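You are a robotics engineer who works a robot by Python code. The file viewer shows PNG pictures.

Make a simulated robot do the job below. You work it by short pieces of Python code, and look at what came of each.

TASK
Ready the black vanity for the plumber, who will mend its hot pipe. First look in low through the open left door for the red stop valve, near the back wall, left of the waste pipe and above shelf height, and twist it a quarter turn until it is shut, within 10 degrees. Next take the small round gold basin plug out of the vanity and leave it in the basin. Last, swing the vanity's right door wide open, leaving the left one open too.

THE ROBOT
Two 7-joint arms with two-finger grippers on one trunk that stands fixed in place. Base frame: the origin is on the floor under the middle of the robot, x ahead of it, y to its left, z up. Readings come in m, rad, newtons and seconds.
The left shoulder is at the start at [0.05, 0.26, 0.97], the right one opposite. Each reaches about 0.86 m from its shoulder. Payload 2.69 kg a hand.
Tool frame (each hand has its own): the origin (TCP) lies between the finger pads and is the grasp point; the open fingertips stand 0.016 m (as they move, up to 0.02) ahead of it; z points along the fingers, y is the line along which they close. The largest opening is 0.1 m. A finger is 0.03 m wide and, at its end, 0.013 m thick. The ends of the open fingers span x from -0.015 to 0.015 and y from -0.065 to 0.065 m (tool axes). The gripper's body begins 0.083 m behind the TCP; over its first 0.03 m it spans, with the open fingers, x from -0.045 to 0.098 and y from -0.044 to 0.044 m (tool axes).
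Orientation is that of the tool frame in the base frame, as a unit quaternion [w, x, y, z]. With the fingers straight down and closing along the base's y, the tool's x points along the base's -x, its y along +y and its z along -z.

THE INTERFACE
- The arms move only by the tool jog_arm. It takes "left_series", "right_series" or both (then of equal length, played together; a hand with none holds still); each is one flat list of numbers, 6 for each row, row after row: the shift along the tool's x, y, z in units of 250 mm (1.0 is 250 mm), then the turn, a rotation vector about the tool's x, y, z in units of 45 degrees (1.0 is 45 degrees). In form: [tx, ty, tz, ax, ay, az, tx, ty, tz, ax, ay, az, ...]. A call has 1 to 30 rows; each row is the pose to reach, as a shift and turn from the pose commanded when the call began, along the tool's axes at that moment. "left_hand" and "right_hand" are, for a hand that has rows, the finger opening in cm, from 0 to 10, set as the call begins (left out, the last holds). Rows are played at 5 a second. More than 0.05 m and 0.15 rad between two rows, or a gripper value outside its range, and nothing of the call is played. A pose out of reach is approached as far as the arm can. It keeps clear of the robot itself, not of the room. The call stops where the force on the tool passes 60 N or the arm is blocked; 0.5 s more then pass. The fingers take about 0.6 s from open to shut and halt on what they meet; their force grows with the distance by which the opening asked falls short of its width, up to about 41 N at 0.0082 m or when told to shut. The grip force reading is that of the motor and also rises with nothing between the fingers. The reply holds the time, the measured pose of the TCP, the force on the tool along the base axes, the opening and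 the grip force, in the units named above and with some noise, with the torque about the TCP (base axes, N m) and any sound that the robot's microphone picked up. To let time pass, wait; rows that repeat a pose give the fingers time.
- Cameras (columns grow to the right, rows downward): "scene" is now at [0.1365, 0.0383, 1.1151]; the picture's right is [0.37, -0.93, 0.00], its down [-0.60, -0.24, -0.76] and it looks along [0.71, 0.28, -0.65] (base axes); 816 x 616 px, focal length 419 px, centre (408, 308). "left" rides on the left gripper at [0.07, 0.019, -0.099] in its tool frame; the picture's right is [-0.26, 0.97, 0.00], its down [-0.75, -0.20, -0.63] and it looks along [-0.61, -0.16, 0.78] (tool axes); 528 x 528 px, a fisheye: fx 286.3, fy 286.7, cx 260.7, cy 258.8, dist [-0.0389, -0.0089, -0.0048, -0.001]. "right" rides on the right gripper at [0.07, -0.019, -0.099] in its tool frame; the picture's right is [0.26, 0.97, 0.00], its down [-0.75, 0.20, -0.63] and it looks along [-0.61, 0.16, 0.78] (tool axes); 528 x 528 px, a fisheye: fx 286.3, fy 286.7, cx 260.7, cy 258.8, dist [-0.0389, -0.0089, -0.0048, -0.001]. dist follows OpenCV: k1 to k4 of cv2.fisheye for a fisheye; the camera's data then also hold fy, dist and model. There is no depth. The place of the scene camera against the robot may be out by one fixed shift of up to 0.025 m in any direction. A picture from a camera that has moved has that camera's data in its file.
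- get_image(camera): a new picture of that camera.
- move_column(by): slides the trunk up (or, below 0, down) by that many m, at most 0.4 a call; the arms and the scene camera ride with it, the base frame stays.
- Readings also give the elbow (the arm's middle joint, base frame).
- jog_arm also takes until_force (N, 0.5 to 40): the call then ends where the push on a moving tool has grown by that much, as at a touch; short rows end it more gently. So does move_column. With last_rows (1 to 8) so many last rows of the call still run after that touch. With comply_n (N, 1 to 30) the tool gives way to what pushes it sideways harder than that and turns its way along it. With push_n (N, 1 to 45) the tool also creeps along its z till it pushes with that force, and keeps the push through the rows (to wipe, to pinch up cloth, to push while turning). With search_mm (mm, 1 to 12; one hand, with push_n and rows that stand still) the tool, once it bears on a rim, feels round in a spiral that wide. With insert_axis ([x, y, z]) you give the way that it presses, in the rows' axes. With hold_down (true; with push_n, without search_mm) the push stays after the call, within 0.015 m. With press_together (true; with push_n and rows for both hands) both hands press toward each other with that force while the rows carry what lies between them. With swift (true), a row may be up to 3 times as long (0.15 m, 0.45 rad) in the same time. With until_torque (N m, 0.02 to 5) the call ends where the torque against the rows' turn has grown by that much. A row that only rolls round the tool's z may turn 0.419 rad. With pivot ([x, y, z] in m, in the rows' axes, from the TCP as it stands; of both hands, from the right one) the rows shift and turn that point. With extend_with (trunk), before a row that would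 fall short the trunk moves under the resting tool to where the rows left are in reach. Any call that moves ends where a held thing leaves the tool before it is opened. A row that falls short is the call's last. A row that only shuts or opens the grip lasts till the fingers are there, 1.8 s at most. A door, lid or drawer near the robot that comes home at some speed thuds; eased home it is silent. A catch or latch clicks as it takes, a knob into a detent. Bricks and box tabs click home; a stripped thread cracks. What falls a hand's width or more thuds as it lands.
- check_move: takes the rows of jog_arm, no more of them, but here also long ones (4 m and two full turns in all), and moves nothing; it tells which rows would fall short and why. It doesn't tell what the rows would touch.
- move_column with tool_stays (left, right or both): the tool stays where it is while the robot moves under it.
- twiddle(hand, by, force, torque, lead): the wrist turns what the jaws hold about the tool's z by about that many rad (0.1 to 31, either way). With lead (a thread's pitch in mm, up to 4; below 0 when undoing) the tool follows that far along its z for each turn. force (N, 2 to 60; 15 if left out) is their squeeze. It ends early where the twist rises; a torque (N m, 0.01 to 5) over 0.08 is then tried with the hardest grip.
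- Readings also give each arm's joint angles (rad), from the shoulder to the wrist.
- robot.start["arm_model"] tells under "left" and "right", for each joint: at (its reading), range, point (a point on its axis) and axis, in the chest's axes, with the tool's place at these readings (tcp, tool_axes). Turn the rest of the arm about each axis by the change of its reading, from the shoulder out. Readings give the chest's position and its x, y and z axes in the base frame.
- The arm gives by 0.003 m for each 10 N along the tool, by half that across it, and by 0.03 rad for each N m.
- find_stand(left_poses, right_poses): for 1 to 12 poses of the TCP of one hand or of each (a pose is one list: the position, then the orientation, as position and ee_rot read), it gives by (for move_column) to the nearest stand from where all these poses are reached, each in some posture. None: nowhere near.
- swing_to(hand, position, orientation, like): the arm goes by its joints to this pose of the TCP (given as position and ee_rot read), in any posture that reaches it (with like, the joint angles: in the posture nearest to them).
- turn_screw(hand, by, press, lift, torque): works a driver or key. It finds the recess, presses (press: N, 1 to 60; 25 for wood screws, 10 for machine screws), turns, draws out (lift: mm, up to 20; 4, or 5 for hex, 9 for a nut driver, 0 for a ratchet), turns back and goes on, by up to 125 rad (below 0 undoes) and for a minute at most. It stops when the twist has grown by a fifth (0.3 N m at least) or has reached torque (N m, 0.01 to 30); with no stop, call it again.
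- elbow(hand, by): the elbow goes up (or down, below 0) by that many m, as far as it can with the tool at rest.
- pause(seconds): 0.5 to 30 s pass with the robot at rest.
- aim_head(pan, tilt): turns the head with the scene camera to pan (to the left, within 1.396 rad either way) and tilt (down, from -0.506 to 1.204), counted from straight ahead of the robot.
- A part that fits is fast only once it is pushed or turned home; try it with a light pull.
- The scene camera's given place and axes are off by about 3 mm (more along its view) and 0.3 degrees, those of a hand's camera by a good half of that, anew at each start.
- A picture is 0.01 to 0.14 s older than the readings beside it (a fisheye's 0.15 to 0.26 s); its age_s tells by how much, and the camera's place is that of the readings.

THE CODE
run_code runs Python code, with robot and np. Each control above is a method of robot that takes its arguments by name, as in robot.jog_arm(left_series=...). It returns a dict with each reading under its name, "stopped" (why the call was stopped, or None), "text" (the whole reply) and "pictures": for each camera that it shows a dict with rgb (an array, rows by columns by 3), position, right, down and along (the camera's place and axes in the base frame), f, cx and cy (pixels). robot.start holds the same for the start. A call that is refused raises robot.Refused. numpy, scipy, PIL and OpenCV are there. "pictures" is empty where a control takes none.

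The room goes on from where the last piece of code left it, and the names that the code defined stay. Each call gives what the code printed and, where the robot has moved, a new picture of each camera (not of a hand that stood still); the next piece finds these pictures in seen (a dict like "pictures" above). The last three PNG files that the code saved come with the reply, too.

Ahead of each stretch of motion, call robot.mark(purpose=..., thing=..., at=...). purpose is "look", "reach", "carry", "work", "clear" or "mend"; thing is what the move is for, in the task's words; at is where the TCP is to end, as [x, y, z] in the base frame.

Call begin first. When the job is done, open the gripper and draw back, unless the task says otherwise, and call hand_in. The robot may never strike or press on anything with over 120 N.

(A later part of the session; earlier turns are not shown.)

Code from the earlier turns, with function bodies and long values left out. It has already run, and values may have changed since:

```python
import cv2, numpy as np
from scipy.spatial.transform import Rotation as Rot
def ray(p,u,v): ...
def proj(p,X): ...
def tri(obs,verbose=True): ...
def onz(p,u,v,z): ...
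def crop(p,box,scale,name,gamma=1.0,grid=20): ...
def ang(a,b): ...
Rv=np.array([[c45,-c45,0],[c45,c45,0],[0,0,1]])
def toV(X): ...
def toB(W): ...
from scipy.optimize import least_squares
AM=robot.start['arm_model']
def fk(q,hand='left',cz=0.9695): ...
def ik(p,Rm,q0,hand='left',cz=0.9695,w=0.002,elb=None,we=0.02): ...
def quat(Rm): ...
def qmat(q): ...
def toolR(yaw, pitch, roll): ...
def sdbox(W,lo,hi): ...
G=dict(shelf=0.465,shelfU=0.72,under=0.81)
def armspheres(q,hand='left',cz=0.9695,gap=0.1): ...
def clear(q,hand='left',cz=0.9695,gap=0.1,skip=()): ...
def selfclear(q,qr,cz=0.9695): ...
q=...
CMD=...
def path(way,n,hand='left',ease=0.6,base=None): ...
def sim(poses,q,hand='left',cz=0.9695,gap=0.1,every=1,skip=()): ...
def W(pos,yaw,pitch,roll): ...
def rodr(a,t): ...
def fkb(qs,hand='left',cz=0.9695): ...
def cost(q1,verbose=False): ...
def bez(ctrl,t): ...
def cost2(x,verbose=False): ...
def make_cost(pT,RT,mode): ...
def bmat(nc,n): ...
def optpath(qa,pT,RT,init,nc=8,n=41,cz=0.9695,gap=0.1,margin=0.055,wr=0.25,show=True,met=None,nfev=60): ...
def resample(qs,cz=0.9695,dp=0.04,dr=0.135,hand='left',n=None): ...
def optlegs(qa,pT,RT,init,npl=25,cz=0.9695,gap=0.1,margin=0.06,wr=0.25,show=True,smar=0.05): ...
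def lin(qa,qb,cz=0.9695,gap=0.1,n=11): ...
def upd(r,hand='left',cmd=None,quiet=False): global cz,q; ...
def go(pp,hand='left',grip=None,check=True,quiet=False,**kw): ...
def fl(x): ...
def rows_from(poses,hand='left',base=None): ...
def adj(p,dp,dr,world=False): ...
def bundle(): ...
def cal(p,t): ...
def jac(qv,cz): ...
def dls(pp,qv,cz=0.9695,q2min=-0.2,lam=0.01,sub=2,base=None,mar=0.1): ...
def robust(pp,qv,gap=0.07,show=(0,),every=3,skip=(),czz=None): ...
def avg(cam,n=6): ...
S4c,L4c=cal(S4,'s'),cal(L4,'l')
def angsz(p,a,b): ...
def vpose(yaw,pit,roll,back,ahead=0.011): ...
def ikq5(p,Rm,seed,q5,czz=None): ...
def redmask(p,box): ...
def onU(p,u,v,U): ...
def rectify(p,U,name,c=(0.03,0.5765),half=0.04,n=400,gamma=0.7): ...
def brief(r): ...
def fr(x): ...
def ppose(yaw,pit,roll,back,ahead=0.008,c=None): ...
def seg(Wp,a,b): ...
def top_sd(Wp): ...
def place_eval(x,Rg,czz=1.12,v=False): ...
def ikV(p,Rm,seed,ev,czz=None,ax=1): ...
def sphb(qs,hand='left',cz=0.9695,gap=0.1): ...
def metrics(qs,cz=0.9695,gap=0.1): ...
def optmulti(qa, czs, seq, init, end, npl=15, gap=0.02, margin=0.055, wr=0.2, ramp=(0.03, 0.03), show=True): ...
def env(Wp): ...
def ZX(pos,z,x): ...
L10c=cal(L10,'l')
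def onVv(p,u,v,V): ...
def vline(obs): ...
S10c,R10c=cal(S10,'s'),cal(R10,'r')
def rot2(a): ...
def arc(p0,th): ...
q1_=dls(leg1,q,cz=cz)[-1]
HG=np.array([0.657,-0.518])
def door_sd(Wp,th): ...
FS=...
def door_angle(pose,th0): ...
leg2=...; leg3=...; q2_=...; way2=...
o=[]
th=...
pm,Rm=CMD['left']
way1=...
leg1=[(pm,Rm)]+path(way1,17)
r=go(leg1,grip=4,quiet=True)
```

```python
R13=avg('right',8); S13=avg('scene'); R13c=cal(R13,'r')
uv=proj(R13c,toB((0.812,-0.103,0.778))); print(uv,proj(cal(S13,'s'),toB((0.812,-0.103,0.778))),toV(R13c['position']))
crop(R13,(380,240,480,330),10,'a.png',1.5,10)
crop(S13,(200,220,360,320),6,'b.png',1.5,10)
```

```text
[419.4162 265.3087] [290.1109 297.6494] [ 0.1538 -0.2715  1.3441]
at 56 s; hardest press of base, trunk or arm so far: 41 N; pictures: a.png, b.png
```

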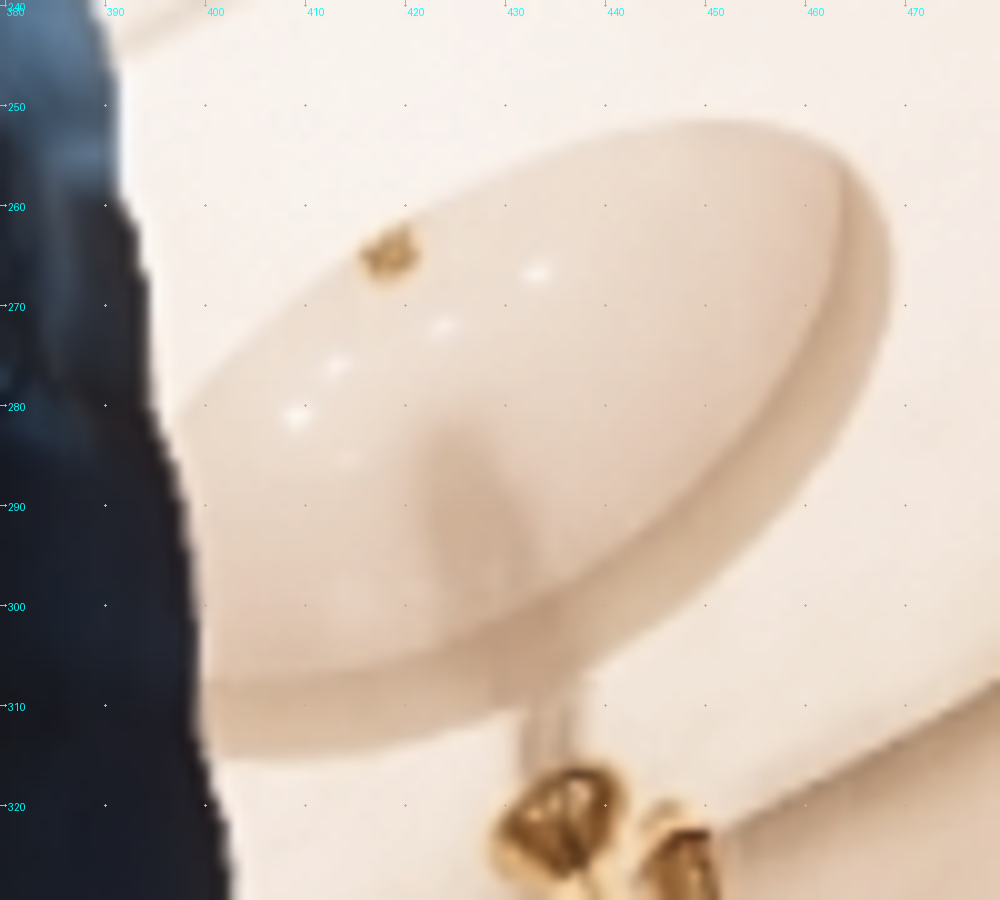

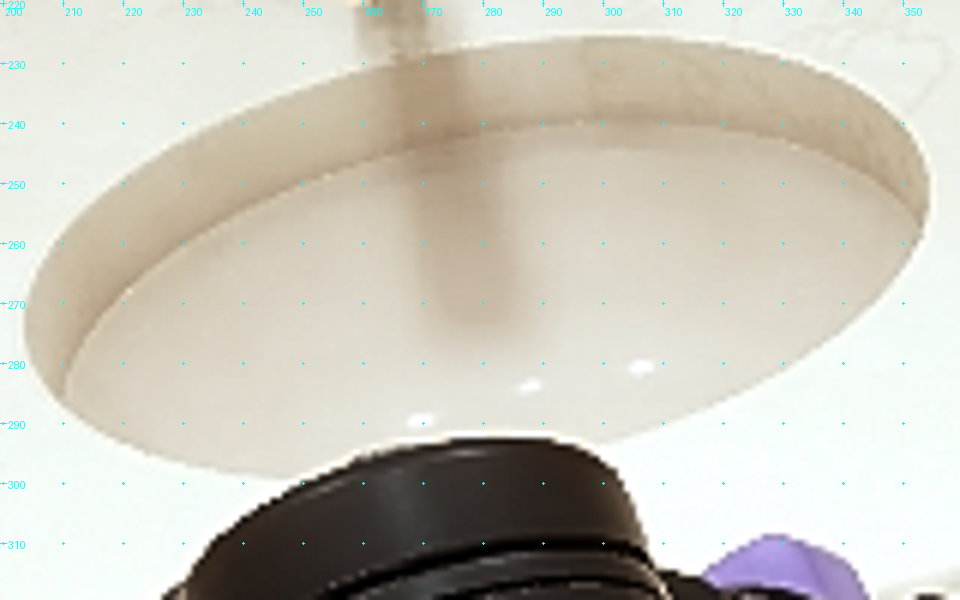

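```python
o=dls(leg1,np.array([1.082,0.211,0.257,0.387,-0.506,-1.395,-1.319]),cz=cz,q2min=-0.6); print('free q2 in last move',o[:,1].round(2))
AX=[np.array(a)/np.linalg.norm(a) for a in AM['left']['axis']]; KX=[np.array([[0,-a[2],a[1]],[a[2],0,-a[0]],[-a[1],a[0],0]]) for a in AX]
def jacb(qs,czz):
    m=AM['left']; n=len(qs); Rr=np.tile(np.eye(3),(n,1,1)); t=np.zeros((n,3)); pts=[];axs=[]
    for i in range(7):
        p=np.array(m['point'][i]); pts.append(Rr@p+t); axs.append(Rr@AX[i])
        Ri=rodr(AX[i],qs[:,i]-m['at'][i]); t=np.einsum('nij,nj->ni',Rr,p-Ri@p)+t; Rr=Rr@Ri
    P=Rr@np.array(m['tcp'])+t; pts=np.stack(pts,1);axs=np.stack(axs,1)
    J=np.concatenate([np.cross(axs,P[:,None]-pts),0.3*axs],2).transpose(0,2,1)
    return P+[0,0,czz],Rr@np.array(m['tool_axes']).T,J
def dlsb(Ps,Rs,qs,czz,it=3):
    out=[];qs=qs.copy()
    for k in range(Ps.shape[1]):
        for _ in range(it if k else 12):
            P,Q,J=jacb(qs,czz); e=np.concatenate([Ps[:,k]-P,0.3*Rot.from_matrix(Rs[:,k]@Q.transpose(0,2,1)).as_rotvec()],1)
            dq=np.einsum('nij,ni->nj',J,np.linalg.solve(J@J.transpose(0,2,1)+1e-4*np.eye(6),e[...,None])[...,0])
            qs=qs+dq*np.minimum(1,0.3/np.abs(dq).max(1,keepdims=True).clip(1e-9))
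        out.append(qs)
    return np.stack(out,1)
TH=np.linspace(0,86,23); Bq=bmat(4,len(TH))
XY=np.array([arc((0.669,-0.121-0.0004*th),th) for th in TH])
def stroke(X):
    m=len(X); ang=np.einsum('nc,mjc->mnj',Bq,X[:,:12].reshape(m,3,4))*57.3
    Rs=(Rv@Rot.from_euler('ZY',ang[...,:2].reshape(-1,2),degrees=True).as_matrix()@np.array([[0,0,1],[0,1,0],[-1,0,0.]])@Rot.from_euler('z',ang[...,2].reshape(-1,1),degrees=True).as_matrix()).reshape(m,-1,3,3)
    Ps=np.concatenate([np.tile(XY,(m,1,1)),np.tile(X[:,12,None,None],(1,len(TH),1))],2)@Rv.T
    return Ps,Rs,ang
nom=np.r_[np.linspace(-68,-100,4),np.linspace(22,30,4),np.zeros(4)]/57.3
def optstroke(czz):
    seed=ik(*W((0.669,-0.121,0.62),-68,22,0),np.array([0.15,0.15,0.45,1.4,1.15,-0.95,-1.3]),cz=czz)[0]
    nv=np.linalg.svd(jac(seed,czz)[2])[2][-1]; nv/=nv[1]
    def resb(X):
        m=len(X);Ps,Rs,ang=stroke(X); qs=dlsb(Ps,Rs,seed+X[:,13,None]*nv,czz); e,s,b,P,Q=metrics(qs.reshape(-1,7),czz,0.0); e=e.reshape(m,-1)
        r=[40*np.maximum(0.06-e,0),10*np.maximum(0.02-qs[...,1],0),5*np.maximum(0.6-qs[...,3],0),5*np.maximum(0.5+qs[...,5],0),1.0*(X[:,:12]-nom),3*(X[:,:1]-nom[0]),3*(X[:,12:13]-0.62),50*np.maximum(0.6-X[:,12:13],0)]
        return np.concatenate(r,1),qs,e,ang
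    def J(x):
        r=resb(np.vstack([x,x+1e-5*np.eye(len(x))]))[0]; return ((r[1:]-r[0])/1e-5).T
    s=least_squares(lambda x:resb(x[None])[0][0],np.r_[nom,0.62,0],J,max_nfev=30)
    _,qs,e,ang=resb(s.x[None]); print(czz,'cost',s.cost,'z',s.x[12])
    for i in range(0,len(TH),2): print('  ',round(TH[i]),ang[0,i].round(),qs[0,i].round(2),toV(fk(qs[0,i],cz=czz)[2][3]).round(2),e[0,i].round(3))
    return s.x,qs[0]
G['rdoor']=False
SO={c_:optstroke(c_) for c_ in(cz,1.06,0.98)}
G['rdoor']=True
```

```text
free q2 in last move [ 0.21  0.2   0.18  0.17  0.14  0.12  0.1   0.07  0.03 -0.04 -0.12 -0.2
 -0.27 -0.34 -0.4  -0.46 -0.5  -0.54]
1.1602 cost 7.066076162219255 z 0.7133584206510644
   0 [-68.  -3. -11.] [ 0.14  0.2   0.38  0.97  2.08 -0.95 -1.91] [0.32 0.16 0.84] 0.045
   8 [-68.  -1. -11.] [-0.02  0.13  0.35  1.21  2.03 -0.85 -1.85] [0.26 0.17 0.83] 0.051
   16 [-68.   2. -10.] [-0.14  0.07  0.29  1.39  1.96 -0.75 -1.8 ] [0.22 0.19 0.83] 0.066
   23 [-70.   5.  -9.] [-0.23  0.03  0.2   1.53  1.86 -0.65 -1.75] [0.19 0.2  0.83] 0.058
   31 [-72.   8.  -7.] [-0.29  0.02  0.08  1.62  1.72 -0.55 -1.66] [0.17 0.21 0.84] 0.054
   39 [-76.  12.  -5.] [-0.3   0.05 -0.06  1.67  1.52 -0.47 -1.51] [0.17 0.21 0.84] 0.049
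   47 [-82.  16.  -2.] [-0.25  0.05 -0.18  1.68  1.26 -0.47 -1.31] [0.18 0.2  0.84] 0.056
   55 [-89.  19.   1.] [-0.17  0.02 -0.25  1.64  1.06 -0.56 -1.22] [0.19 0.18 0.83] 0.08
   63 [-99.  22.   6.] [-0.03  0.01 -0.34  1.54  1.01 -0.66 -1.24] [0.22 0.14 0.83] 0.114
   70 [-111.   25.   11.] [ 0.18  0.   -0.44  1.35  1.09 -0.78 -1.39] [0.27 0.09 0.84] 0.149
   78 [-125.   26.   17.] [ 0.44 -0.06 -0.52  1.    1.27 -0.93 -1.71] [0.31 0.02 0.87] 0.125
   86 [-143.   27.   24.] [ 0.79 -0.24 -0.52  0.39  1.43 -1.13 -2.21] [ 0.33 -0.08  0.95] 0.106
1.06 cost 0.8190794095675047 z 0.6207294965133783
   0 [-59.  20. -32.] [ 0.01  0.19  0.31  1.42  1.24 -0.62 -0.64] [0.28 0.18 0.74] 0.06
   8 [-59.  27. -26.] [-0.1   0.14  0.25  1.63  0.89 -0.65 -0.4 ] [0.25 0.19 0.73] 0.059
   16 [-60.  31. -20.] [-0.18  0.07  0.19  1.77  0.69 -0.72 -0.34] [0.21 0.2  0.73] 0.057
   23 [-63.  33. -14.] [-0.24  0.03  0.11  1.86  0.57 -0.74 -0.37] [0.19 0.2  0.73] 0.059
   31 [-67.  34.  -9.] [-0.27  0.01  0.01  1.9   0.49 -0.73 -0.44] [0.17 0.2  0.74] 0.06
   39 [-72.  33.  -3.] [-0.27  0.01 -0.11  1.89  0.46 -0.71 -0.52] [0.17 0.2  0.74] 0.061
   47 [-78.  31.   3.] [-0.23  0.03 -0.23  1.84  0.46 -0.67 -0.62] [0.18 0.19 0.73] 0.064
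   55 [-84.  29.   9.] [-0.14  0.06 -0.36  1.76  0.49 -0.63 -0.72] [0.21 0.18 0.73] 0.075
   63 [-91.  28.  14.] [-0.01  0.08 -0.49  1.64  0.58 -0.58 -0.83] [0.24 0.15 0.73] 0.101
   70 [-98.  26.  20.] [ 0.16  0.09 -0.63  1.48  0.72 -0.53 -0.98] [0.28 0.11 0.74] 0.139
   78 [-104.   26.   26.] [ 0.36  0.07 -0.78  1.27  0.95 -0.49 -1.19] [0.32 0.06 0.76] 0.142
   86 [-110.   27.   32.] [ 0.56 -0.02 -0.88  0.99  1.26 -0.49 -1.54] [0.33 0.   0.79] 0.092
0.98 cost 0.468850657937157 z 0.599675762997877
   0 [-63.  25. -23.] [ 0.04  0.22  0.34  1.6   1.02 -0.85 -0.53] [0.3  0.18 0.66] 0.064
   8 [-63.  31. -19.] [-0.06  0.17  0.29  1.8   0.78 -0.92 -0.36] [0.26 0.19 0.66] 0.06
   16 [-63.  34. -15.] [-0.14  0.11  0.21  1.94  0.62 -0.97 -0.31] [0.23 0.19 0.65] 0.059
   23 [-65.  36. -11.] [-0.19  0.06  0.12  2.03  0.51 -0.98 -0.32] [0.2  0.2  0.65] 0.058
   31 [-69.  36.  -7.] [-0.23  0.03  0.01  2.07  0.43 -0.97 -0.37] [0.19 0.2  0.65] 0.061
   39 [-73.  34.  -2.] [-0.24  0.01 -0.11  2.06  0.39 -0.93 -0.44] [0.18 0.19 0.65] 0.066
   47 [-78.  32.   2.] [-0.21  0.01 -0.22  2.02  0.38 -0.87 -0.52] [0.18 0.18 0.65] 0.072
   55 [-84.  29.   7.] [-0.15  0.03 -0.33  1.93  0.42 -0.8  -0.62] [0.2  0.17 0.65] 0.083
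   63 [-91.  26.  11.] [-0.04  0.04 -0.44  1.81  0.51 -0.73 -0.73] [0.23 0.15 0.65] 0.105
   70 [-97.  23.  15.] [ 0.11  0.06 -0.55  1.64  0.67 -0.63 -0.87] [0.26 0.12 0.65] 0.132
   78 [-103.   20.   19.] [ 0.3   0.06 -0.68  1.43  0.93 -0.53 -1.08] [0.3  0.07 0.67] 0.142
   86 [-110.   17.   23.] [ 0.49  0.   -0.78  1.16  1.34 -0.49 -1.47] [0.33 0.02 0.7 ] 0.093
at 56 s; hardest press of base, trunk or arm so far: 41 N; pictures: none, as the robot has not moved
```

```python
CZD=1.0; nom[0]=-72/57.3
G['rdoor']=False; xs,qsS=optstroke(CZD); G['rdoor']=True
Ps,Rs,angS=stroke(xs[None]); Ps,Rs,angS=Ps[0],Rs[0],angS[0]; zS=xs[12]; a0=angS[0]
hook=[W((0.525,-0.085,zS+0.02),a0[0]+6,a0[1]+8,a0[2]),W((0.60,-0.055,zS+0.005),a0[0]+6,a0[1]+3,a0[2]),W((0.668,-0.065,zS),a0[0]+3,a0[1],a0[2]),W((0.685,-0.121,zS),*a0)]
hk=path(hook[1:],9,base=hook[0])
qback=dls(hk[::-1]+[hook[0]],qsS[0],cz=CZD,q2min=-0.6); qH=qback[-1]; print('qH',qH)
robust(hk,qH,gap=0.0,every=1,czz=CZD,skip=('rdoor',))
print('finger-door',[round(float((door_sd((p+FS[:,:3]@R_.T)@Rv,0)-0.007).min()),3) for p,R_ in hk])
print('swing');lin(q,qH,cz,0.04)
print('sink',[round(float(metrics(qH[None],c_,0.04)[0][0]),3) for c_ in np.linspace(cz,CZD,8)])
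```

```text
1.0 cost 0.5925952870476786 z 0.5995363391837814
   0 [-67.  24. -27.] [ 0.05  0.22  0.36  1.51  1.13 -0.86 -0.6 ] [0.3  0.18 0.68] 0.068
   8 [-65.  30. -23.] [-0.06  0.17  0.29  1.73  0.86 -0.89 -0.41] [0.26 0.19 0.68] 0.058
   16 [-65.  34. -18.] [-0.14  0.11  0.22  1.88  0.67 -0.93 -0.34] [0.23 0.19 0.67] 0.058
   23 [-66.  36. -13.] [-0.2   0.06  0.12  1.97  0.54 -0.95 -0.35] [0.2  0.2  0.67] 0.058
   31 [-69.  36.  -8.] [-0.23  0.03  0.01  2.01  0.45 -0.94 -0.39] [0.19 0.2  0.67] 0.061
   39 [-74.  35.  -2.] [-0.24  0.01 -0.1   2.01  0.4  -0.9  -0.47] [0.18 0.19 0.67] 0.066
   47 [-79.  33.   3.] [-0.22  0.02 -0.22  1.97  0.39 -0.84 -0.56] [0.18 0.19 0.67] 0.071
   55 [-84.  30.   8.] [-0.15  0.03 -0.33  1.88  0.43 -0.77 -0.66] [0.2  0.17 0.67] 0.082
   63 [-91.  27.  13.] [-0.03  0.05 -0.45  1.76  0.52 -0.7  -0.78] [0.23 0.15 0.67] 0.105
   70 [-97.  24.  18.] [ 0.12  0.06 -0.57  1.59  0.68 -0.61 -0.92] [0.27 0.12 0.67] 0.135
   78 [-104.   22.   22.] [ 0.31  0.06 -0.71  1.38  0.94 -0.52 -1.14] [0.31 0.07 0.69] 0.142
   86 [-110.   20.   27.] [ 0.51 -0.   -0.81  1.1   1.32 -0.49 -1.53] [0.33 0.02 0.72] 0.093
qH [-0.3233 -0.0321  0.3453  2.0948  0.703  -0.9507 -0.2565]
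set 0 end [ 0.09  0.26  0.34  1.45  1.16 -0.86 -0.62] err 0.0001 [(0.026, 'ldoor', 3, 'elbow'), (0.049, 'handle', 1, 'finger'), (0.068, 'counter', 8, 'wrist')]
     0 [-0.32 -0.    0.37  2.06  0.76 -0.93 -0.28] elb [0.163 0.213 0.681] ldoor 0.052
     1 [-0.3   0.04  0.4   2.01  0.84 -0.9  -0.33] elb [0.177 0.22  0.68 ] ldoor 0.04
     2 [-0.27  0.09  0.42  1.93  0.94 -0.87 -0.39] elb [0.196 0.226 0.679] ldoor 0.029
     3 [-0.22  0.15  0.44  1.83  1.04 -0.86 -0.45] elb [0.221 0.227 0.679] ldoor 0.026
     4 [-0.15  0.21  0.45  1.7   1.14 -0.86 -0.54] elb [0.254 0.224 0.68 ] ldoor 0.029
     5 [-0.06  0.25  0.43  1.58  1.2  -0.86 -0.61] elb [0.283 0.214 0.682] ldoor 0.039
     6 [ 0.01  0.27  0.4   1.51  1.2  -0.87 -0.63] elb [0.3   0.201 0.684] ldoor 0.052
     7 [ 0.06  0.26  0.37  1.47  1.18 -0.86 -0.63] elb [0.311 0.188 0.685] ldoor 0.065
     8 [ 0.09  0.26  0.34  1.45  1.16 -0.86 -0.62] elb [0.316 0.179 0.685] ldoor 0.074
set 1 end [ 0.09  0.26  0.34  1.45  1.16 -0.86 -0.62] err 0.0001 [(0.026, 'ldoor', 3, 'elbow'), (0.049, 'handle', 1, 'finger'), (0.068, 'counter', 8, 'wrist')]
set 2 end [ 0.09  0.25  0.35  1.45  1.16 -0.86 -0.62] err 0.0001 [(0.026, 'ldoor', 3, 'elbow'), (0.049, 'handle', 1, 'finger'), (0.068, 'counter', 8, 'wrist')]
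set 3 end [ 0.09  0.25  0.35  1.45  1.16 -0.86 -0.62] err 0.0001 [(0.026, 'ldoor', 3, 'elbow'), (0.049, 'handle', 1, 'finger'), (0.068, 'counter', 8, 'wrist')]
set 4 end [ 0.09  0.26  0.34  1.45  1.16 -0.86 -0.62] err 0.0001 [(0.026, 'ldoor', 3, 'elbow'), (0.049, 'handle', 1, 'finger'), (0.068, 'counter', 8, 'wrist')]
finger-door [0.059, 0.046, 0.033, 0.026, 0.028, 0.031, 0.027, 0.017, 0.006]
swing
[ 0.33  0.79 -0.59  2.29  0.38 -1.42  0.08] [ 0.498 -0.165  0.89 ] z [ 0.43 -0.52 -0.74] elb [0.45 0.24 0.94] 0.053 0.254 0.158
[ 0.27  0.71 -0.5   2.27  0.41 -1.38  0.04] [ 0.49  -0.18   0.889] z [ 0.36 -0.58 -0.73] elb [0.43 0.24 0.92] 0.06 0.257 0.152
[ 0.2   0.63 -0.4   2.25  0.44 -1.33  0.01] [ 0.485 -0.19   0.888] z [ 0.31 -0.63 -0.71] elb [0.4  0.23 0.9 ] 0.053 0.264 0.146
[ 0.14  0.55 -0.31  2.23  0.47 -1.28 -0.02] [ 0.484 -0.196  0.886] z [ 0.27 -0.68 -0.68] elb [0.38 0.23 0.88] 0.046 0.275 0.14
[ 0.07  0.46 -0.22  2.21  0.51 -1.23 -0.06] [ 0.487 -0.198  0.882] z [ 0.25 -0.72 -0.64] elb [0.35 0.22 0.87] 0.042 0.29 0.133
[ 0.    0.38 -0.12  2.19  0.54 -1.19 -0.09] [ 0.492 -0.194  0.875] z [ 0.24 -0.76 -0.61] elb [0.32 0.22 0.85] 0.04 0.309 0.126
[-0.06  0.3  -0.03  2.17  0.57 -1.14 -0.12] [ 0.5   -0.184  0.864] z [ 0.25 -0.78 -0.57] elb [0.29 0.22 0.84] 0.04 0.331 0.119
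[-0.13  0.22  0.06  2.15  0.61 -1.09 -0.16] [ 0.509 -0.169  0.849] z [ 0.27 -0.79 -0.55] elb [0.26 0.21 0.84] 0.039 0.357 0.112
[-0.19  0.13  0.16  2.13  0.64 -1.05 -0.19] [ 0.517 -0.148  0.83 ] z [ 0.31 -0.79 -0.53] elb [0.22 0.21 0.84] 0.031 0.385 0.104
[-0.26  0.05  0.25  2.11  0.67 -1.   -0.22] [ 0.523 -0.12   0.807] z [ 0.36 -0.77 -0.52] elb [0.19 0.21 0.84] 0.029 0.408 0.096
[-0.32 -0.03  0.35  2.09  0.7  -0.95 -0.26] [ 0.525 -0.085  0.78 ] z [ 0.42 -0.74 -0.53] elb [0.15 0.21 0.84] 0.045 0.408 0.074
sink [0.045, 0.058, 0.06, 0.06, 0.06, 0.06, 0.06, 0.051]
at 56 s; hardest press of base, trunk or arm so far: 41 N; pictures: none, as the robot has not moved
```

```python
preh=W((0.672,-0.06,zS),a0[0]+4,a0[1],a0[2]); hend=W((0.684,-0.121,zS),*a0)
qP=dls(path([hend,preh],6,base=(Ps[0],Rs[0])),qsS[0],cz=CZD,q2min=-0.6)[-1]; print(qP,toV(fk(qP,cz=CZD)[2][3]))
tt=np.linspace(0,1,15)[:,None]
def fj(x):
    qs=np.vstack([q+tt*(x-q),np.tile(x,(15,1)),x+tt*(qP-x)]); cs=np.r_[np.full(15,cz),np.linspace(cz,CZD,15),np.full(15,CZD)]
    e,s,b,P,Q=metrics(qs,cs,0.04)
    return np.r_[30*np.maximum(0.055-e,0),30*np.maximum(0.07-b,0),10*max(0,-0.03-x[1]),10*max(0,x[3]-2.3),3*np.diff(P,axis=0).ravel(),0.4*np.diff(qs,axis=0).ravel()]
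qV=least_squares(fj,qH).x; print(qV)
lin(q,qV,cz,0.04); print('sink',[round(float(metrics(qV[None],c_,0.04)[0][0]),3) for c_ in np.linspace(cz,CZD,8)]); lin(qV,qP,CZD,0.04)
```

```text
[-0.0537  0.2439  0.4555  1.5768  1.1914 -0.8704 -0.6102] [0.2821 0.2103 0.6814]
[-0.2778 -0.0716  0.8626  2.1777  1.1643 -1.8751 -0.6959]
[ 0.33  0.79 -0.59  2.29  0.38 -1.42  0.08] [ 0.498 -0.165  0.89 ] z [ 0.43 -0.52 -0.74] elb [0.45 0.24 0.94] 0.053 0.254 0.158
[ 0.27  0.71 -0.45  2.28  0.46 -1.47 -0.  ] [ 0.498 -0.165  0.894] z [ 0.36 -0.53 -0.77] elb [0.43 0.23 0.92] 0.054 0.255 0.152
[ 0.21  0.62 -0.3   2.26  0.53 -1.51 -0.08] [ 0.498 -0.161  0.896] z [ 0.3  -0.54 -0.79] elb [0.4  0.23 0.9 ] 0.052 0.265 0.146
[ 0.15  0.53 -0.16  2.25  0.61 -1.56 -0.16] [ 0.499 -0.151  0.894] z [ 0.22 -0.56 -0.8 ] elb [0.38 0.22 0.88] 0.049 0.282 0.14
[ 0.09  0.45 -0.01  2.24  0.69 -1.6  -0.23] [ 0.5   -0.136  0.889] z [ 0.15 -0.59 -0.8 ] elb [0.35 0.22 0.87] 0.046 0.306 0.133
[ 0.03  0.36  0.14  2.23  0.77 -1.65 -0.31] [ 0.5   -0.117  0.881] z [ 0.08 -0.61 -0.79] elb [0.32 0.21 0.85] 0.045 0.336 0.126
[-0.03  0.27  0.28  2.22  0.85 -1.69 -0.39] [ 0.497 -0.093  0.87 ] z [ 0.01 -0.65 -0.76] elb [0.29 0.21 0.84] 0.046 0.371 0.118
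[-0.09  0.19  0.43  2.21  0.93 -1.74 -0.46] [ 0.491 -0.065  0.857] z [-0.04 -0.68 -0.73] elb [0.26 0.21 0.84] 0.048 0.405 0.111
[-0.16  0.1   0.57  2.2   1.01 -1.78 -0.54] [ 0.481 -0.033  0.842] z [-0.07 -0.72 -0.69] elb [0.23 0.2  0.83] 0.05 0.405 0.103
[-0.22  0.01  0.72  2.19  1.09 -1.83 -0.62] [0.466 0.002 0.827] z [-0.09 -0.76 -0.64] elb [0.19 0.2  0.83] 0.055 0.405 0.095
[-0.28 -0.07  0.86  2.18  1.16 -1.88 -0.7 ] [0.446 0.039 0.813] z [-0.09 -0.8  -0.6 ] elb [0.16 0.2  0.84] 0.07 0.405 0.07
sink [0.07, 0.068, 0.068, 0.062, 0.055, 0.053, 0.053, 0.053]
[-0.28 -0.07  0.86  2.18  1.16 -1.88 -0.7 ] [0.446 0.039 0.652] z [-0.09 -0.8  -0.6 ] elb [0.16 0.2  0.68] 0.053 0.405 0.07
[-0.26 -0.04  0.82  2.12  1.17 -1.77 -0.69] [0.471 0.024 0.648] z [-0.04 -0.82 -0.57] elb [0.17 0.2  0.68] 0.062 0.405 0.079
[-0.23 -0.01  0.78  2.06  1.17 -1.67 -0.68] [0.495 0.01  0.644] z [ 0.01 -0.84 -0.54] elb [0.18 0.2  0.68] 0.057 0.405 0.089
[-0.21  0.02  0.74  2.    1.17 -1.57 -0.67] [ 0.519 -0.003  0.639] z [ 0.06 -0.86 -0.51] elb [0.2  0.2  0.67] 0.053 0.405 0.096
[-0.19  0.05  0.7   1.94  1.18 -1.47 -0.66] [ 0.542 -0.015  0.635] z [ 0.11 -0.87 -0.49] elb [0.21 0.2  0.67] 0.05 0.406 0.099
[-0.17  0.09  0.66  1.88  1.18 -1.37 -0.65] [ 0.565 -0.027  0.63 ] z [ 0.16 -0.87 -0.47] elb [0.22 0.2  0.67] 0.048 0.406 0.102
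[-0.14  0.12  0.62  1.82  1.18 -1.27 -0.64] [ 0.587 -0.037  0.624] z [ 0.21 -0.87 -0.45] elb [0.23 0.21 0.67] 0.047 0.406 0.105
[-0.12  0.15  0.58  1.76  1.18 -1.17 -0.64] [ 0.609 -0.045  0.619] z [ 0.26 -0.86 -0.44] elb [0.25 0.21 0.68] 0.031 0.406 0.108
[-0.1   0.18  0.54  1.7   1.19 -1.07 -0.63] [ 0.63  -0.052  0.613] z [ 0.31 -0.85 -0.42] elb [0.26 0.21 0.68] 0.018 0.406 0.111
[-0.08  0.21  0.5   1.64  1.19 -0.97 -0.62] [ 0.651 -0.057  0.606] z [ 0.37 -0.83 -0.41] elb [0.27 0.21 0.68] 0.012 0.405 0.114
[-0.05  0.24  0.46  1.58  1.19 -0.87 -0.61] [ 0.672 -0.06   0.6  ] z [ 0.42 -0.81 -0.4 ] elb [0.28 0.21 0.68] 0.014 0.405 0.116
at 56 s; hardest press of base, trunk or arm so far: 41 N; pictures: none, as the robot has not moved
```

```python
preh=W((0.665,-0.038,zS),a0[0]+8,a0[1],a0[2])
qP,e=ikV(*preh,qP,0.20,czz=CZD); print(qP)
def fj(x):
    qs=np.vstack([q+tt*(x-q),np.tile(x,(15,1)),x+tt*(qP-x)]); cs=np.r_[np.full(15,cz),np.linspace(cz,CZD,15),np.full(15,CZD)]
    e,s,b,P,Q=metrics(qs,cs,0.04)
    return np.r_[30*np.maximum(0.055-e,0),30*np.maximum(0.07-b,0),10*max(0,-0.03-x[1]),10*max(0,x[3]-2.3),10*max(0,-1.3-x[5]),3*np.diff(P,axis=0).ravel(),0.4*np.diff(qs,axis=0).ravel()]
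qV=least_squares(fj,qH).x; print(qV)
lin(q,qV,cz,0.04,7); print('sink',[round(float(metrics(qV[None],c_,0.04)[0][0]),3) for c_ in np.linspace(cz,CZD,8)]); lin(qV,qP,CZD,0.04,7)
full=path([W((0.684,-0.09,zS),a0[0]+2,a0[1],a0[2]),hend],4,base=preh)+list(zip(Ps,Rs))
o=dls(full,qP,cz=CZD,q2min=-0.6); G['rdoor']=False; print('q2',o[:,1].round(2),'clear',metrics(o,CZD,0.0)[0].round(3)); G['rdoor']=True
```

```text
[-0.0841  0.1591  0.5491  1.6438  1.126  -0.8961 -0.6041]
[-0.343  -0.066   0.6458  2.0024  1.1201 -1.3386 -0.5875]
[ 0.33  0.79 -0.59  2.29  0.38 -1.42  0.08] [ 0.498 -0.165  0.89 ] z [ 0.43 -0.52 -0.74] elb [0.45 0.24 0.94] 0.053 0.254 0.158
[ 0.22  0.65 -0.39  2.24  0.5  -1.41 -0.04] [ 0.493 -0.176  0.884] z [ 0.3  -0.57 -0.76] elb [0.41 0.23 0.9 ] 0.055 0.266 0.148
[ 0.11  0.51 -0.18  2.19  0.62 -1.4  -0.15] [ 0.493 -0.174  0.873] z [ 0.18 -0.64 -0.75] elb [0.37 0.22 0.87] 0.044 0.296 0.137
[-0.    0.36  0.03  2.14  0.75 -1.38 -0.26] [ 0.498 -0.158  0.855] z [ 0.09 -0.7  -0.7 ] elb [0.32 0.22 0.85] 0.039 0.342 0.125
[-0.12  0.22  0.23  2.1   0.87 -1.37 -0.37] [ 0.504 -0.127  0.829] z [ 0.05 -0.77 -0.64] elb [0.26 0.22 0.84] 0.038 0.4 0.113
[-0.23  0.08  0.44  2.05  1.   -1.35 -0.48] [ 0.504 -0.079  0.794] z [ 0.07 -0.82 -0.57] elb [0.2  0.21 0.84] 0.042 0.408 0.1
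[-0.34 -0.07  0.65  2.    1.12 -1.34 -0.59] [ 0.492 -0.014  0.754] z [ 0.15 -0.84 -0.52] elb [0.14 0.21 0.84] 0.067 0.408 0.068
sink [0.067, 0.065, 0.065, 0.065, 0.065, 0.065, 0.065, 0.065]
[-0.34 -0.07  0.65  2.    1.12 -1.34 -0.59] [ 0.492 -0.014  0.594] z [ 0.15 -0.84 -0.52] elb [0.14 0.21 0.68] 0.065 0.408 0.068
[-0.3  -0.03  0.63  1.94  1.12 -1.26 -0.59] [ 0.52  -0.021  0.592] z [ 0.21 -0.84 -0.5 ] elb [0.16 0.21 0.68] 0.057 0.408 0.08
[-0.26  0.01  0.61  1.88  1.12 -1.19 -0.59] [ 0.549 -0.027  0.591] z [ 0.26 -0.83 -0.49] elb [0.18 0.21 0.68] 0.051 0.407 0.092
[-0.21  0.05  0.6   1.82  1.12 -1.12 -0.6 ] [ 0.578 -0.031  0.591] z [ 0.31 -0.83 -0.47] elb [0.2  0.21 0.67] 0.049 0.406 0.098
[-0.17  0.08  0.58  1.76  1.12 -1.04 -0.6 ] [ 0.607 -0.035  0.593] z [ 0.37 -0.82 -0.45] elb [0.22 0.2  0.67] 0.038 0.405 0.102
[-0.13  0.12  0.57  1.7   1.12 -0.97 -0.6 ] [ 0.636 -0.037  0.596] z [ 0.42 -0.8  -0.43] elb [0.24 0.2  0.67] 0.031 0.404 0.105
[-0.08  0.16  0.55  1.64  1.13 -0.9  -0.6 ] [ 0.665 -0.038  0.6  ] z [ 0.48 -0.78 -0.4 ] elb [0.26 0.2  0.68] 0.031 0.404 0.109
q2 [ 0.18  0.2   0.2   0.19  0.17  0.14  0.11  0.07  0.04  0.01 -0.01 -0.03
 -0.04 -0.05 -0.06 -0.06 -0.05 -0.04 -0.03 -0.02 -0.01 -0.    0.01  0.01
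  0.   -0.02 -0.06] clear [0.059 0.068 0.068 0.068 0.068 0.059 0.058 0.065 0.076 0.077 0.078 0.079
 0.081 0.083 0.085 0.086 0.088 0.09  0.095 0.102 0.112 0.126 0.137 0.146
 0.142 0.118 0.093]
at 56 s; hardest press of base, trunk or arm so far: 41 N; pictures: none, as the robot has not moved
```

```python
def swing(qt):
    P,Q,_=fk(qt,cz=cz); Q=qmat(quat(Q))
    r=robot.swing_to(hand='left',position=fl(P),orientation=quat(Q),like=fl(qt)); upd(r,cmd=(P,Q),quiet=True); brief(r); return r
robot.mark(purpose='reach',thing="vanity's right door",at=fl(hend[0]))
r=swing(qV); assert not r['stopped'] and np.abs(q-qV).max()<0.15
sk=min(float(metrics(q[None],c_,0.04)[0][0]) for c_ in np.linspace(cz,CZD,8)); print(sk); assert sk>0.04
r=robot.move_column(by=float(CZD-cz)); upd(r,quiet=True); brief(r); assert not r['stopped']
sk=metrics(q+tt*(qP-q),cz,0.04)[0].min(); print(sk); assert sk>0.025
r=swing(qP)
```

```text
Traceback (most recent call last):
  File "code72", line 6, in <module>
    r=swing(qV); assert not r['stopped'] and np.abs(q-qV).max()<0.15
  File "code72", line 4, in swing
    r=robot.swing_to(hand='left',position=fl(P),orientation=quat(Q),like=fl(qt)); upd(r,cmd=(P,Q),quiet=True); brief(r); return r
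Refused: it found no way there; nothing moved
at 56 s; hardest press of base, trunk or arm so far: 41 N; pictures: scene
```

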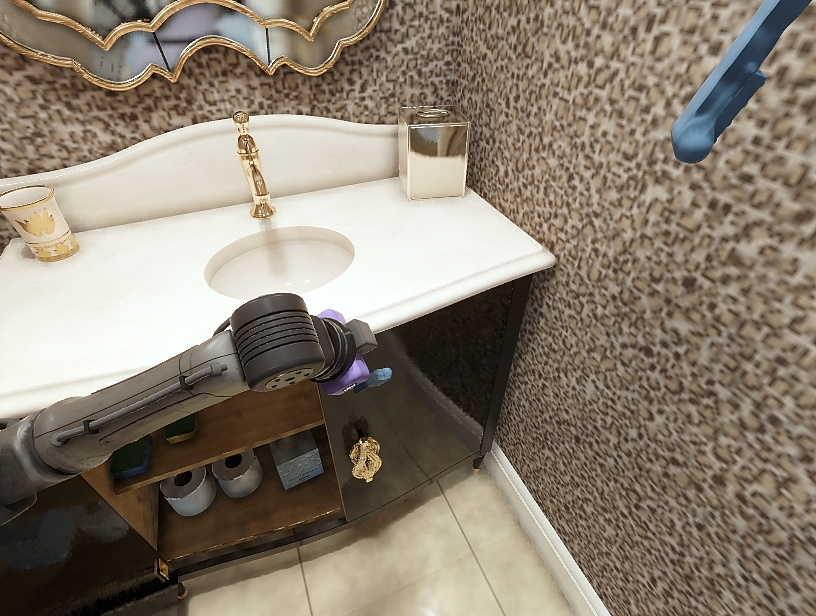

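```python
def free(pp,qv,czz,gap,every=1):
    o=dls(pp,qv,cz=czz,q2min=-0.6); C,r_,nm,P,Q=sphb(o,'left',czz,gap); n,k,_=C.shape; D=env(C.reshape(-1,3)@Rv); cl={kk:(d.reshape(n,k)-r_) for kk,d in D.items()}
    for i in sorted(set(range(0,n,every))|{n-1}):
        print('  ',i,toV(P[i]).round(3),o[i].round(2),'elb',toV(fk(o[i],cz=czz)[2][3]).round(2),sorted((round(float(v[i].min()),3),kk,nm[v[i].argmin()]) for kk,v in cl.items())[:2])
    return o
for way in([W((0.50,-0.13,0.85),-50,45,-5),W((0.52,-0.09,0.775),-50,36,-22)],[W((0.51,-0.10,0.80),-48,40,-20)]):
    pp_=path(way,12,ease=0.3); o=free(pp_,q,cz,0.0); print(robot.check_move(left_series=rows_from(pp_))['text'])
```

```text
0 [ 0.496 -0.164  0.89 ] [ 0.31  0.78 -0.57  2.29  0.36 -1.43  0.13] elb [0.44 0.24 0.93] [(0.07, 'counter', 'finger'), (0.073, 'ldoor', 'elbow')]
   1 [ 0.496 -0.162  0.888] [ 0.28  0.76 -0.55  2.3   0.35 -1.43  0.2 ] elb [0.44 0.24 0.93] [(0.068, 'ldoor', 'elbow'), (0.07, 'counter', 'finger')]
   2 [ 0.495 -0.159  0.886] [ 0.25  0.75 -0.51  2.3   0.34 -1.43  0.28] elb [0.43 0.25 0.92] [(0.061, 'ldoor', 'elbow'), (0.069, 'counter', 'finger')]
   3 [ 0.495 -0.155  0.882] [ 0.2   0.73 -0.48  2.31  0.32 -1.42  0.35] elb [0.42 0.25 0.92] [(0.054, 'ldoor', 'elbow'), (0.069, 'counter', 'finger')]
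   4 [ 0.496 -0.15   0.876] [ 0.15  0.72 -0.44  2.31  0.3  -1.4   0.43] elb [0.41 0.26 0.91] [(0.046, 'ldoor', 'elbow'), (0.068, 'counter', 'finger')]
   5 [ 0.497 -0.144  0.869] [ 0.09  0.7  -0.4   2.31  0.28 -1.37  0.51] elb [0.39 0.26 0.91] [(0.037, 'ldoor', 'elbow'), (0.067, 'counter', 'finger')]
   6 [ 0.498 -0.138  0.861] [ 0.03  0.68 -0.36  2.31  0.25 -1.33  0.58] elb [0.38 0.27 0.9 ] [(0.029, 'ldoor', 'elbow'), (0.06, 'wallL', 'elbow')]
   7 [ 0.5   -0.131  0.852] [-0.03  0.66 -0.32  2.31  0.23 -1.28  0.65] elb [0.37 0.28 0.9 ] [(0.021, 'ldoor', 'elbow'), (0.052, 'wallL', 'elbow')]
   8 [ 0.503 -0.123  0.839] [-0.11  0.64 -0.27  2.29  0.2  -1.2   0.71] elb [0.35 0.29 0.89] [(0.014, 'ldoor', 'elbow'), (0.04, 'wallL', 'elbow')]
   9 [ 0.508 -0.112  0.818] [-0.21  0.62 -0.22  2.26  0.16 -1.06  0.77] elb [0.33 0.31 0.89] [(0.01, 'ldoor', 'elbow'), (0.023, 'wallL', 'elbow')]
   10 [ 0.514 -0.1    0.795] [-0.31  0.6  -0.17  2.2   0.12 -0.9   0.81] elb [0.3  0.32 0.89] [(0.01, 'ldoor', 'elbow'), (0.01, 'wallL', 'elbow')]
   11 [ 0.52  -0.09   0.775] [-0.37  0.56 -0.13  2.14  0.1  -0.75  0.84] elb [0.28 0.33 0.89] [(0.003, 'wallL', 'elbow'), (0.01, 'ldoor', 'elbow')]
rows 12 max step [0.026 0.11  0.11 ]
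every row is in reach
   0 [ 0.498 -0.161  0.884] [ 0.29  0.8  -0.57  2.29  0.35 -1.4   0.13] elb [0.44 0.25 0.94] [(0.067, 'counter', 'finger'), (0.071, 'ldoor', 'elbow')]
   1 [ 0.499 -0.156  0.878] [ 0.24  0.8  -0.54  2.29  0.33 -1.36  0.2 ] elb [0.43 0.26 0.93] [(0.064, 'ldoor', 'elbow'), (0.065, 'counter', 'finger')]
   2 [ 0.5   -0.151  0.87 ] [ 0.18  0.79 -0.51  2.29  0.3  -1.32  0.27] elb [0.42 0.27 0.93] [(0.056, 'ldoor', 'elbow'), (0.064, 'counter', 'finger')]
   3 [ 0.501 -0.145  0.862] [ 0.11  0.78 -0.47  2.29  0.28 -1.28  0.34] elb [0.41 0.28 0.92] [(0.049, 'ldoor', 'elbow'), (0.056, 'wallL', 'elbow')]
   4 [ 0.502 -0.139  0.854] [ 0.05  0.77 -0.43  2.29  0.25 -1.24  0.42] elb [0.4  0.29 0.92] [(0.041, 'ldoor', 'elbow'), (0.047, 'wallL', 'elbow')]
   5 [ 0.503 -0.132  0.845] [-0.02  0.75 -0.39  2.28  0.22 -1.2   0.5 ] elb [0.38 0.29 0.91] [(0.034, 'ldoor', 'elbow'), (0.039, 'wallL', 'elbow')]
   6 [ 0.505 -0.126  0.836] [-0.08  0.73 -0.34  2.28  0.19 -1.15  0.58] elb [0.37 0.3  0.91] [(0.028, 'ldoor', 'elbow'), (0.032, 'wallL', 'elbow')]
   7 [ 0.506 -0.12   0.828] [-0.14  0.7  -0.3   2.27  0.16 -1.11  0.65] elb [0.35 0.31 0.9 ] [(0.021, 'ldoor', 'elbow'), (0.027, 'wallL', 'elbow')]
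   8 [ 0.507 -0.114  0.82 ] [-0.19  0.66 -0.27  2.26  0.14 -1.07  0.71] elb [0.34 0.31 0.9 ] [(0.016, 'ldoor', 'elbow'), (0.023, 'wallL', 'elbow')]
   9 [ 0.508 -0.109  0.812] [-0.23  0.63 -0.23  2.25  0.12 -1.04  0.77] elb [0.32 0.31 0.89] [(0.011, 'ldoor', 'elbow'), (0.02, 'wallL', 'elbow')]
   10 [ 0.509 -0.104  0.806] [-0.27  0.6  -0.2   2.24  0.11 -1.    0.81] elb [0.31 0.31 0.89] [(0.007, 'ldoor', 'elbow'), (0.018, 'wallL', 'elbow')]
   11 [ 0.51 -0.1   0.8 ] [-0.29  0.57 -0.18  2.23  0.1  -0.98  0.85] elb [0.3  0.32 0.89] [(0.004, 'ldoor', 'elbow'), (0.017, 'wallL', 'elbow')]
rows 12 max step [0.011 0.108 0.108]
every row is in reach
at 56 s; hardest press of base, trunk or arm so far: 41 N; pictures: scene
```

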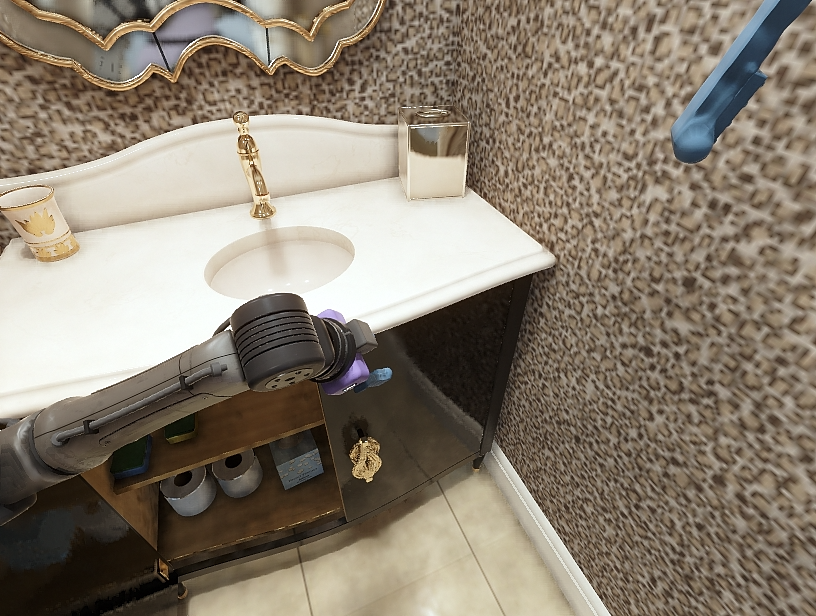

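```python
cand=[]
for q6m,q2m,mg in((1.0,0.05,0.06),(0.8,0.1,0.07),(0.6,0.1,0.08)):
    def fj(x):
        qs=np.vstack([q+tt*(x-q),np.tile(x,(15,1)),x+tt*(qP-x)]); cs=np.r_[np.full(15,cz),np.linspace(cz,CZD,15),np.full(15,CZD)]
        e,s,b,P,Q=metrics(qs,cs,0.04)
        return np.r_[30*np.maximum(np.r_[np.full(30,mg),np.full(15,0.05)]-e,0),30*np.maximum(0.07-b,0),20*max(0,q2m-x[1]),10*max(0,x[3]-2.3),20*max(0,-q6m-x[5]),3*np.diff(P,axis=0).ravel(),0.4*np.diff(qs,axis=0).ravel()]
    x=least_squares(fj,qH).x; e1=metrics(q+tt*(x-q),cz,0.04)[0].min(); e2=metrics(np.tile(x,(15,1)),np.linspace(cz,CZD,15),0.04)[0].min(); e3=metrics(x+tt*(qP-x),CZD,0.04)[0].min()
    print(x.round(2),toV(fk(x,cz=cz)[0]),e1,e2,e3)
    if min(e1,e2)>0.035: cand.append(x)
robot.mark(purpose='reach',thing="vanity's right door",at=fl(hend[0]))
for x in cand:
    try: r=swing(x); break
    except robot.Refused as ex: print('refused',ex)
```

```text
[-0.37 -0.03  0.4   2.06  0.71 -1.01 -0.26] [ 0.5173 -0.0466  0.7415] 0.032935007678257536 0.056779109992909554 0.0224195351482101
[-0.4  -0.05  0.38  2.02  0.73 -0.82 -0.24] [ 0.5263 -0.0462  0.7327] 0.030161931790352932 0.061450282015267726 0.023569667207284234
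[-0.4  -0.07  0.46  1.78  1.26 -0.62 -0.31] [ 0.5436 -0.0253  0.6955] 0.033095764053187496 0.0668793130306743 0.028487727924375365
at 56 s; hardest press of base, trunk or arm so far: 41 N; pictures: none, as the robot has not moved
```

```python
pm,Rm=CMD['left']; qq=q.copy(); MAN={}
for ev in(0.22,0.19,0.16,0.14,0.12,0.10,0.08):
    qq,e=ikV(pm,Rm,qq,ev); MAN[ev]=qq.copy(); print(qq.round(2),toV(fk(qq,cz=cz)[2][3]).round(3),metrics(qq[None],cz,0.04)[0].round(3),'sink',metrics(np.tile(qq,(15,1)),np.linspace(cz,CZD,15),0.04)[0].min().round(3))
b2=(pm+[0,0,CZD-cz],Rm)
way=[W((0.535,-0.095,0.635),-48,36,10),W((0.60,-0.045,0.605),-50,28,-12),W((0.665,-0.038,zS),a0[0]+10,a0[1],a0[2]+3)]
pp_=path(way,12,base=b2)
for ev in(0.14,0.10): o=free(pp_,MAN[ev],CZD,0.0); print()
```

```text
[ 0.18  0.56 -0.37  2.29  0.28 -1.51 -0.19] [0.387 0.22  0.884] [0.053] sink 0.033
[ 0.11  0.36 -0.23  2.29  0.2  -1.56 -0.4 ] [0.334 0.19  0.853] [0.054] sink 0.05
[ 0.07  0.19 -0.14  2.29  0.12 -1.59 -0.57] [0.292 0.16  0.838] [0.054] sink 0.05
[ 0.06  0.09 -0.09  2.29  0.08 -1.6  -0.67] [0.267 0.14  0.833] [0.054] sink 0.05
[ 0.06 -0.   -0.04  2.29  0.03 -1.61 -0.77] [0.245 0.12  0.832] [0.054] sink 0.05
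[ 0.05 -0.09  0.    2.29 -0.01 -1.61 -0.86] [0.224 0.1   0.833] [0.054] sink 0.05
[ 0.06 -0.18  0.05  2.29 -0.05 -1.61 -0.95] [0.204 0.08  0.837] [0.054] sink 0.05
   0 [ 0.497 -0.159  0.719] [ 0.01  0.08 -0.07  2.29  0.07 -1.54 -0.64] elb [0.25 0.15 0.67] [(0.074, 'counter', 'finger'), (0.094, 'rdoor', 'finger')]
   1 [ 0.499 -0.151  0.705] [-0.06  0.06 -0.04  2.29  0.06 -1.44 -0.61] elb [0.23 0.16 0.67] [(0.081, 'counter', 'finger'), (0.092, 'ldoor', 'elbow')]
   2 [ 0.503 -0.14   0.687] [-0.14  0.03  0.01  2.28  0.07 -1.32 -0.57] elb [0.21 0.17 0.67] [(0.079, 'ldoor', 'elbow'), (0.088, 'rdoor', 'finger')]
   3 [ 0.51  -0.126  0.669] [-0.21  0.    0.07  2.26  0.11 -1.19 -0.53] elb [0.19 0.18 0.67] [(0.072, 'ldoor', 'elbow'), (0.08, 'rdoor', 'finger')]
   4 [ 0.521 -0.111  0.651] [-0.26 -0.02  0.14  2.22  0.18 -1.07 -0.5 ] elb [0.17 0.19 0.68] [(0.068, 'ldoor', 'elbow'), (0.07, 'rdoor', 'finger')]
   5 [ 0.535 -0.095  0.635] [-0.29 -0.02  0.21  2.16  0.29 -0.97 -0.47] elb [0.16 0.2  0.68] [(0.056, 'rdoor', 'finger'), (0.059, 'handle', 'finger')]
   6 [ 0.553 -0.079  0.622] [-0.3  -0.01  0.29  2.1   0.43 -0.88 -0.45] elb [0.17 0.21 0.68] [(0.042, 'rdoor', 'finger'), (0.048, 'handle', 'finger')]
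   7 [ 0.575 -0.062  0.612] [-0.29  0.03  0.36  2.02  0.59 -0.81 -0.45] elb [0.18 0.22 0.68] [(0.036, 'rdoor', 'finger'), (0.045, 'ldoor', 'elbow')]
   8 [ 0.598 -0.046  0.605] [-0.28  0.08  0.4   1.94  0.75 -0.75 -0.46] elb [0.19 0.22 0.68] [(0.032, 'ldoor', 'elbow'), (0.036, 'rdoor', 'finger')]
   9 [ 0.622 -0.039  0.602] [-0.25  0.14  0.43  1.85  0.9  -0.73 -0.48] elb [0.21 0.23 0.68] [(0.023, 'ldoor', 'elbow'), (0.041, 'rdoor', 'finger')]
   10 [ 0.647 -0.038  0.6  ] [-0.19  0.2   0.44  1.74  1.05 -0.74 -0.52] elb [0.24 0.23 0.68] [(0.021, 'ldoor', 'elbow'), (0.042, 'rdoor', 'finger')]
   11 [ 0.665 -0.038  0.6  ] [-0.15  0.24  0.45  1.66  1.15 -0.76 -0.55] elb [0.26 0.23 0.68] [(0.022, 'ldoor', 'elbow'), (0.047, 'rdoor', 'finger')]

   0 [ 0.497 -0.159  0.719] [ 0.   -0.11  0.02  2.29 -0.01 -1.54 -0.84] elb [0.21 0.11 0.67] [(0.074, 'counter', 'finger'), (0.094, 'rdoor', 'finger')]
   1 [ 0.499 -0.151  0.705] [-0.06 -0.13  0.05  2.29  0.   -1.45 -0.81] elb [0.19 0.12 0.67] [(0.081, 'counter', 'finger'), (0.092, 'rdoor', 'finger')]
   2 [ 0.503 -0.14   0.687] [-0.13 -0.16  0.1   2.28  0.03 -1.33 -0.77] elb [0.17 0.13 0.67] [(0.088, 'rdoor', 'finger'), (0.091, 'counter', 'finger')]
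   3 [ 0.51  -0.126  0.669] [-0.19 -0.18  0.17  2.26  0.1  -1.21 -0.74] elb [0.15 0.14 0.68] [(0.08, 'rdoor', 'finger'), (0.096, 'handle', 'finger')]
   4 [ 0.521 -0.111  0.651] [-0.22 -0.2   0.24  2.22  0.19 -1.1  -0.71] elb [0.14 0.14 0.68] [(0.07, 'rdoor', 'finger'), (0.075, 'handle', 'finger')]
   5 [ 0.535 -0.095  0.635] [-0.24 -0.2   0.32  2.16  0.31 -1.02 -0.68] elb [0.14 0.15 0.68] [(0.056, 'rdoor', 'finger'), (0.059, 'handle', 'finger')]
   6 [ 0.553 -0.079  0.622] [-0.24 -0.17  0.4   2.1   0.46 -0.96 -0.66] elb [0.14 0.15 0.68] [(0.042, 'rdoor', 'finger'), (0.048, 'handle', 'finger')]
   7 [ 0.575 -0.062  0.612] [-0.22 -0.14  0.48  2.02  0.61 -0.91 -0.65] elb [0.16 0.16 0.68] [(0.036, 'rdoor', 'finger'), (0.05, 'handle', 'finger')]
   8 [ 0.598 -0.046  0.605] [-0.2  -0.09  0.54  1.94  0.76 -0.89 -0.65] elb [0.17 0.17 0.67] [(0.036, 'rdoor', 'finger'), (0.06, 'handle', 'finger')]
   9 [ 0.622 -0.039  0.602] [-0.15 -0.03  0.58  1.85  0.88 -0.89 -0.65] elb [0.19 0.17 0.67] [(0.041, 'rdoor', 'finger'), (0.066, 'handle', 'finger')]
   10 [ 0.647 -0.038  0.6  ] [-0.09  0.03  0.6   1.74  0.98 -0.92 -0.66] elb [0.22 0.17 0.67] [(0.042, 'rdoor', 'finger'), (0.07, 'handle', 'finger')]
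   11 [ 0.665 -0.038  0.6  ] [-0.05  0.08  0.62  1.66  1.05 -0.94 -0.67] elb [0.25 0.17 0.67] [(0.047, 'rdoor', 'finger'), (0.073, 'counter', 'wrist')]
at 56 s; hardest press of base, trunk or arm so far: 41 N; pictures: none, as the robot has not moved
```

```python
robot.mark(purpose='reach',thing="vanity's right door",at=fl(hend[0]))
r=robot.elbow(hand='left',by=-0.108); upd(r,cmd=CMD['left'],quiet=True); brief(r)
sk=metrics(np.tile(q,(15,1)),np.linspace(cz,CZD,15),0.04)[0].min(); print(sk); assert sk>0.042 and not r['stopped']
r=robot.move_column(by=float(CZD-cz)); upd(r,quiet=True); brief(r); print(cz)
```

```text
V [ 0.4991 -0.1648  0.889 ] F(V) [-0.9899 -0.2828  0.2   ] T(V) [-0.0212 -0.0212 -0.02  ] gap 0.0403 grip 0.0 q [0.073, 0.147, -0.115, 2.288, 0.105, -1.602, -0.62] elb [0.284  0.1505 0.8349] y [0.8876 0.092  0.4513] ['time_s: 57.3', 'hardest press of base, trunk or arm so far: 41 N', 'stops so far: 1']
0.04808225110219523
V [ 0.4976 -0.1637  0.7308] F(V) [ 0.7778  0.3536 -0.1   ] T(V) [ 0.0141 -0.      0.03  ] gap 0.0403 grip 0.0 q [0.073, 0.136, -0.11, 2.29, 0.099, -1.604, -0.628] elb [0.2802 0.1463 0.676 ] y [0.8876 0.092  0.4513] ['time_s: 59.8', 'hardest press of base, trunk or arm so far: 41 N', 'stops so far: 1']
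0.9989
at 60 s; hardest press of base, trunk or arm so far: 41 N; pictures: scene, right, left
```

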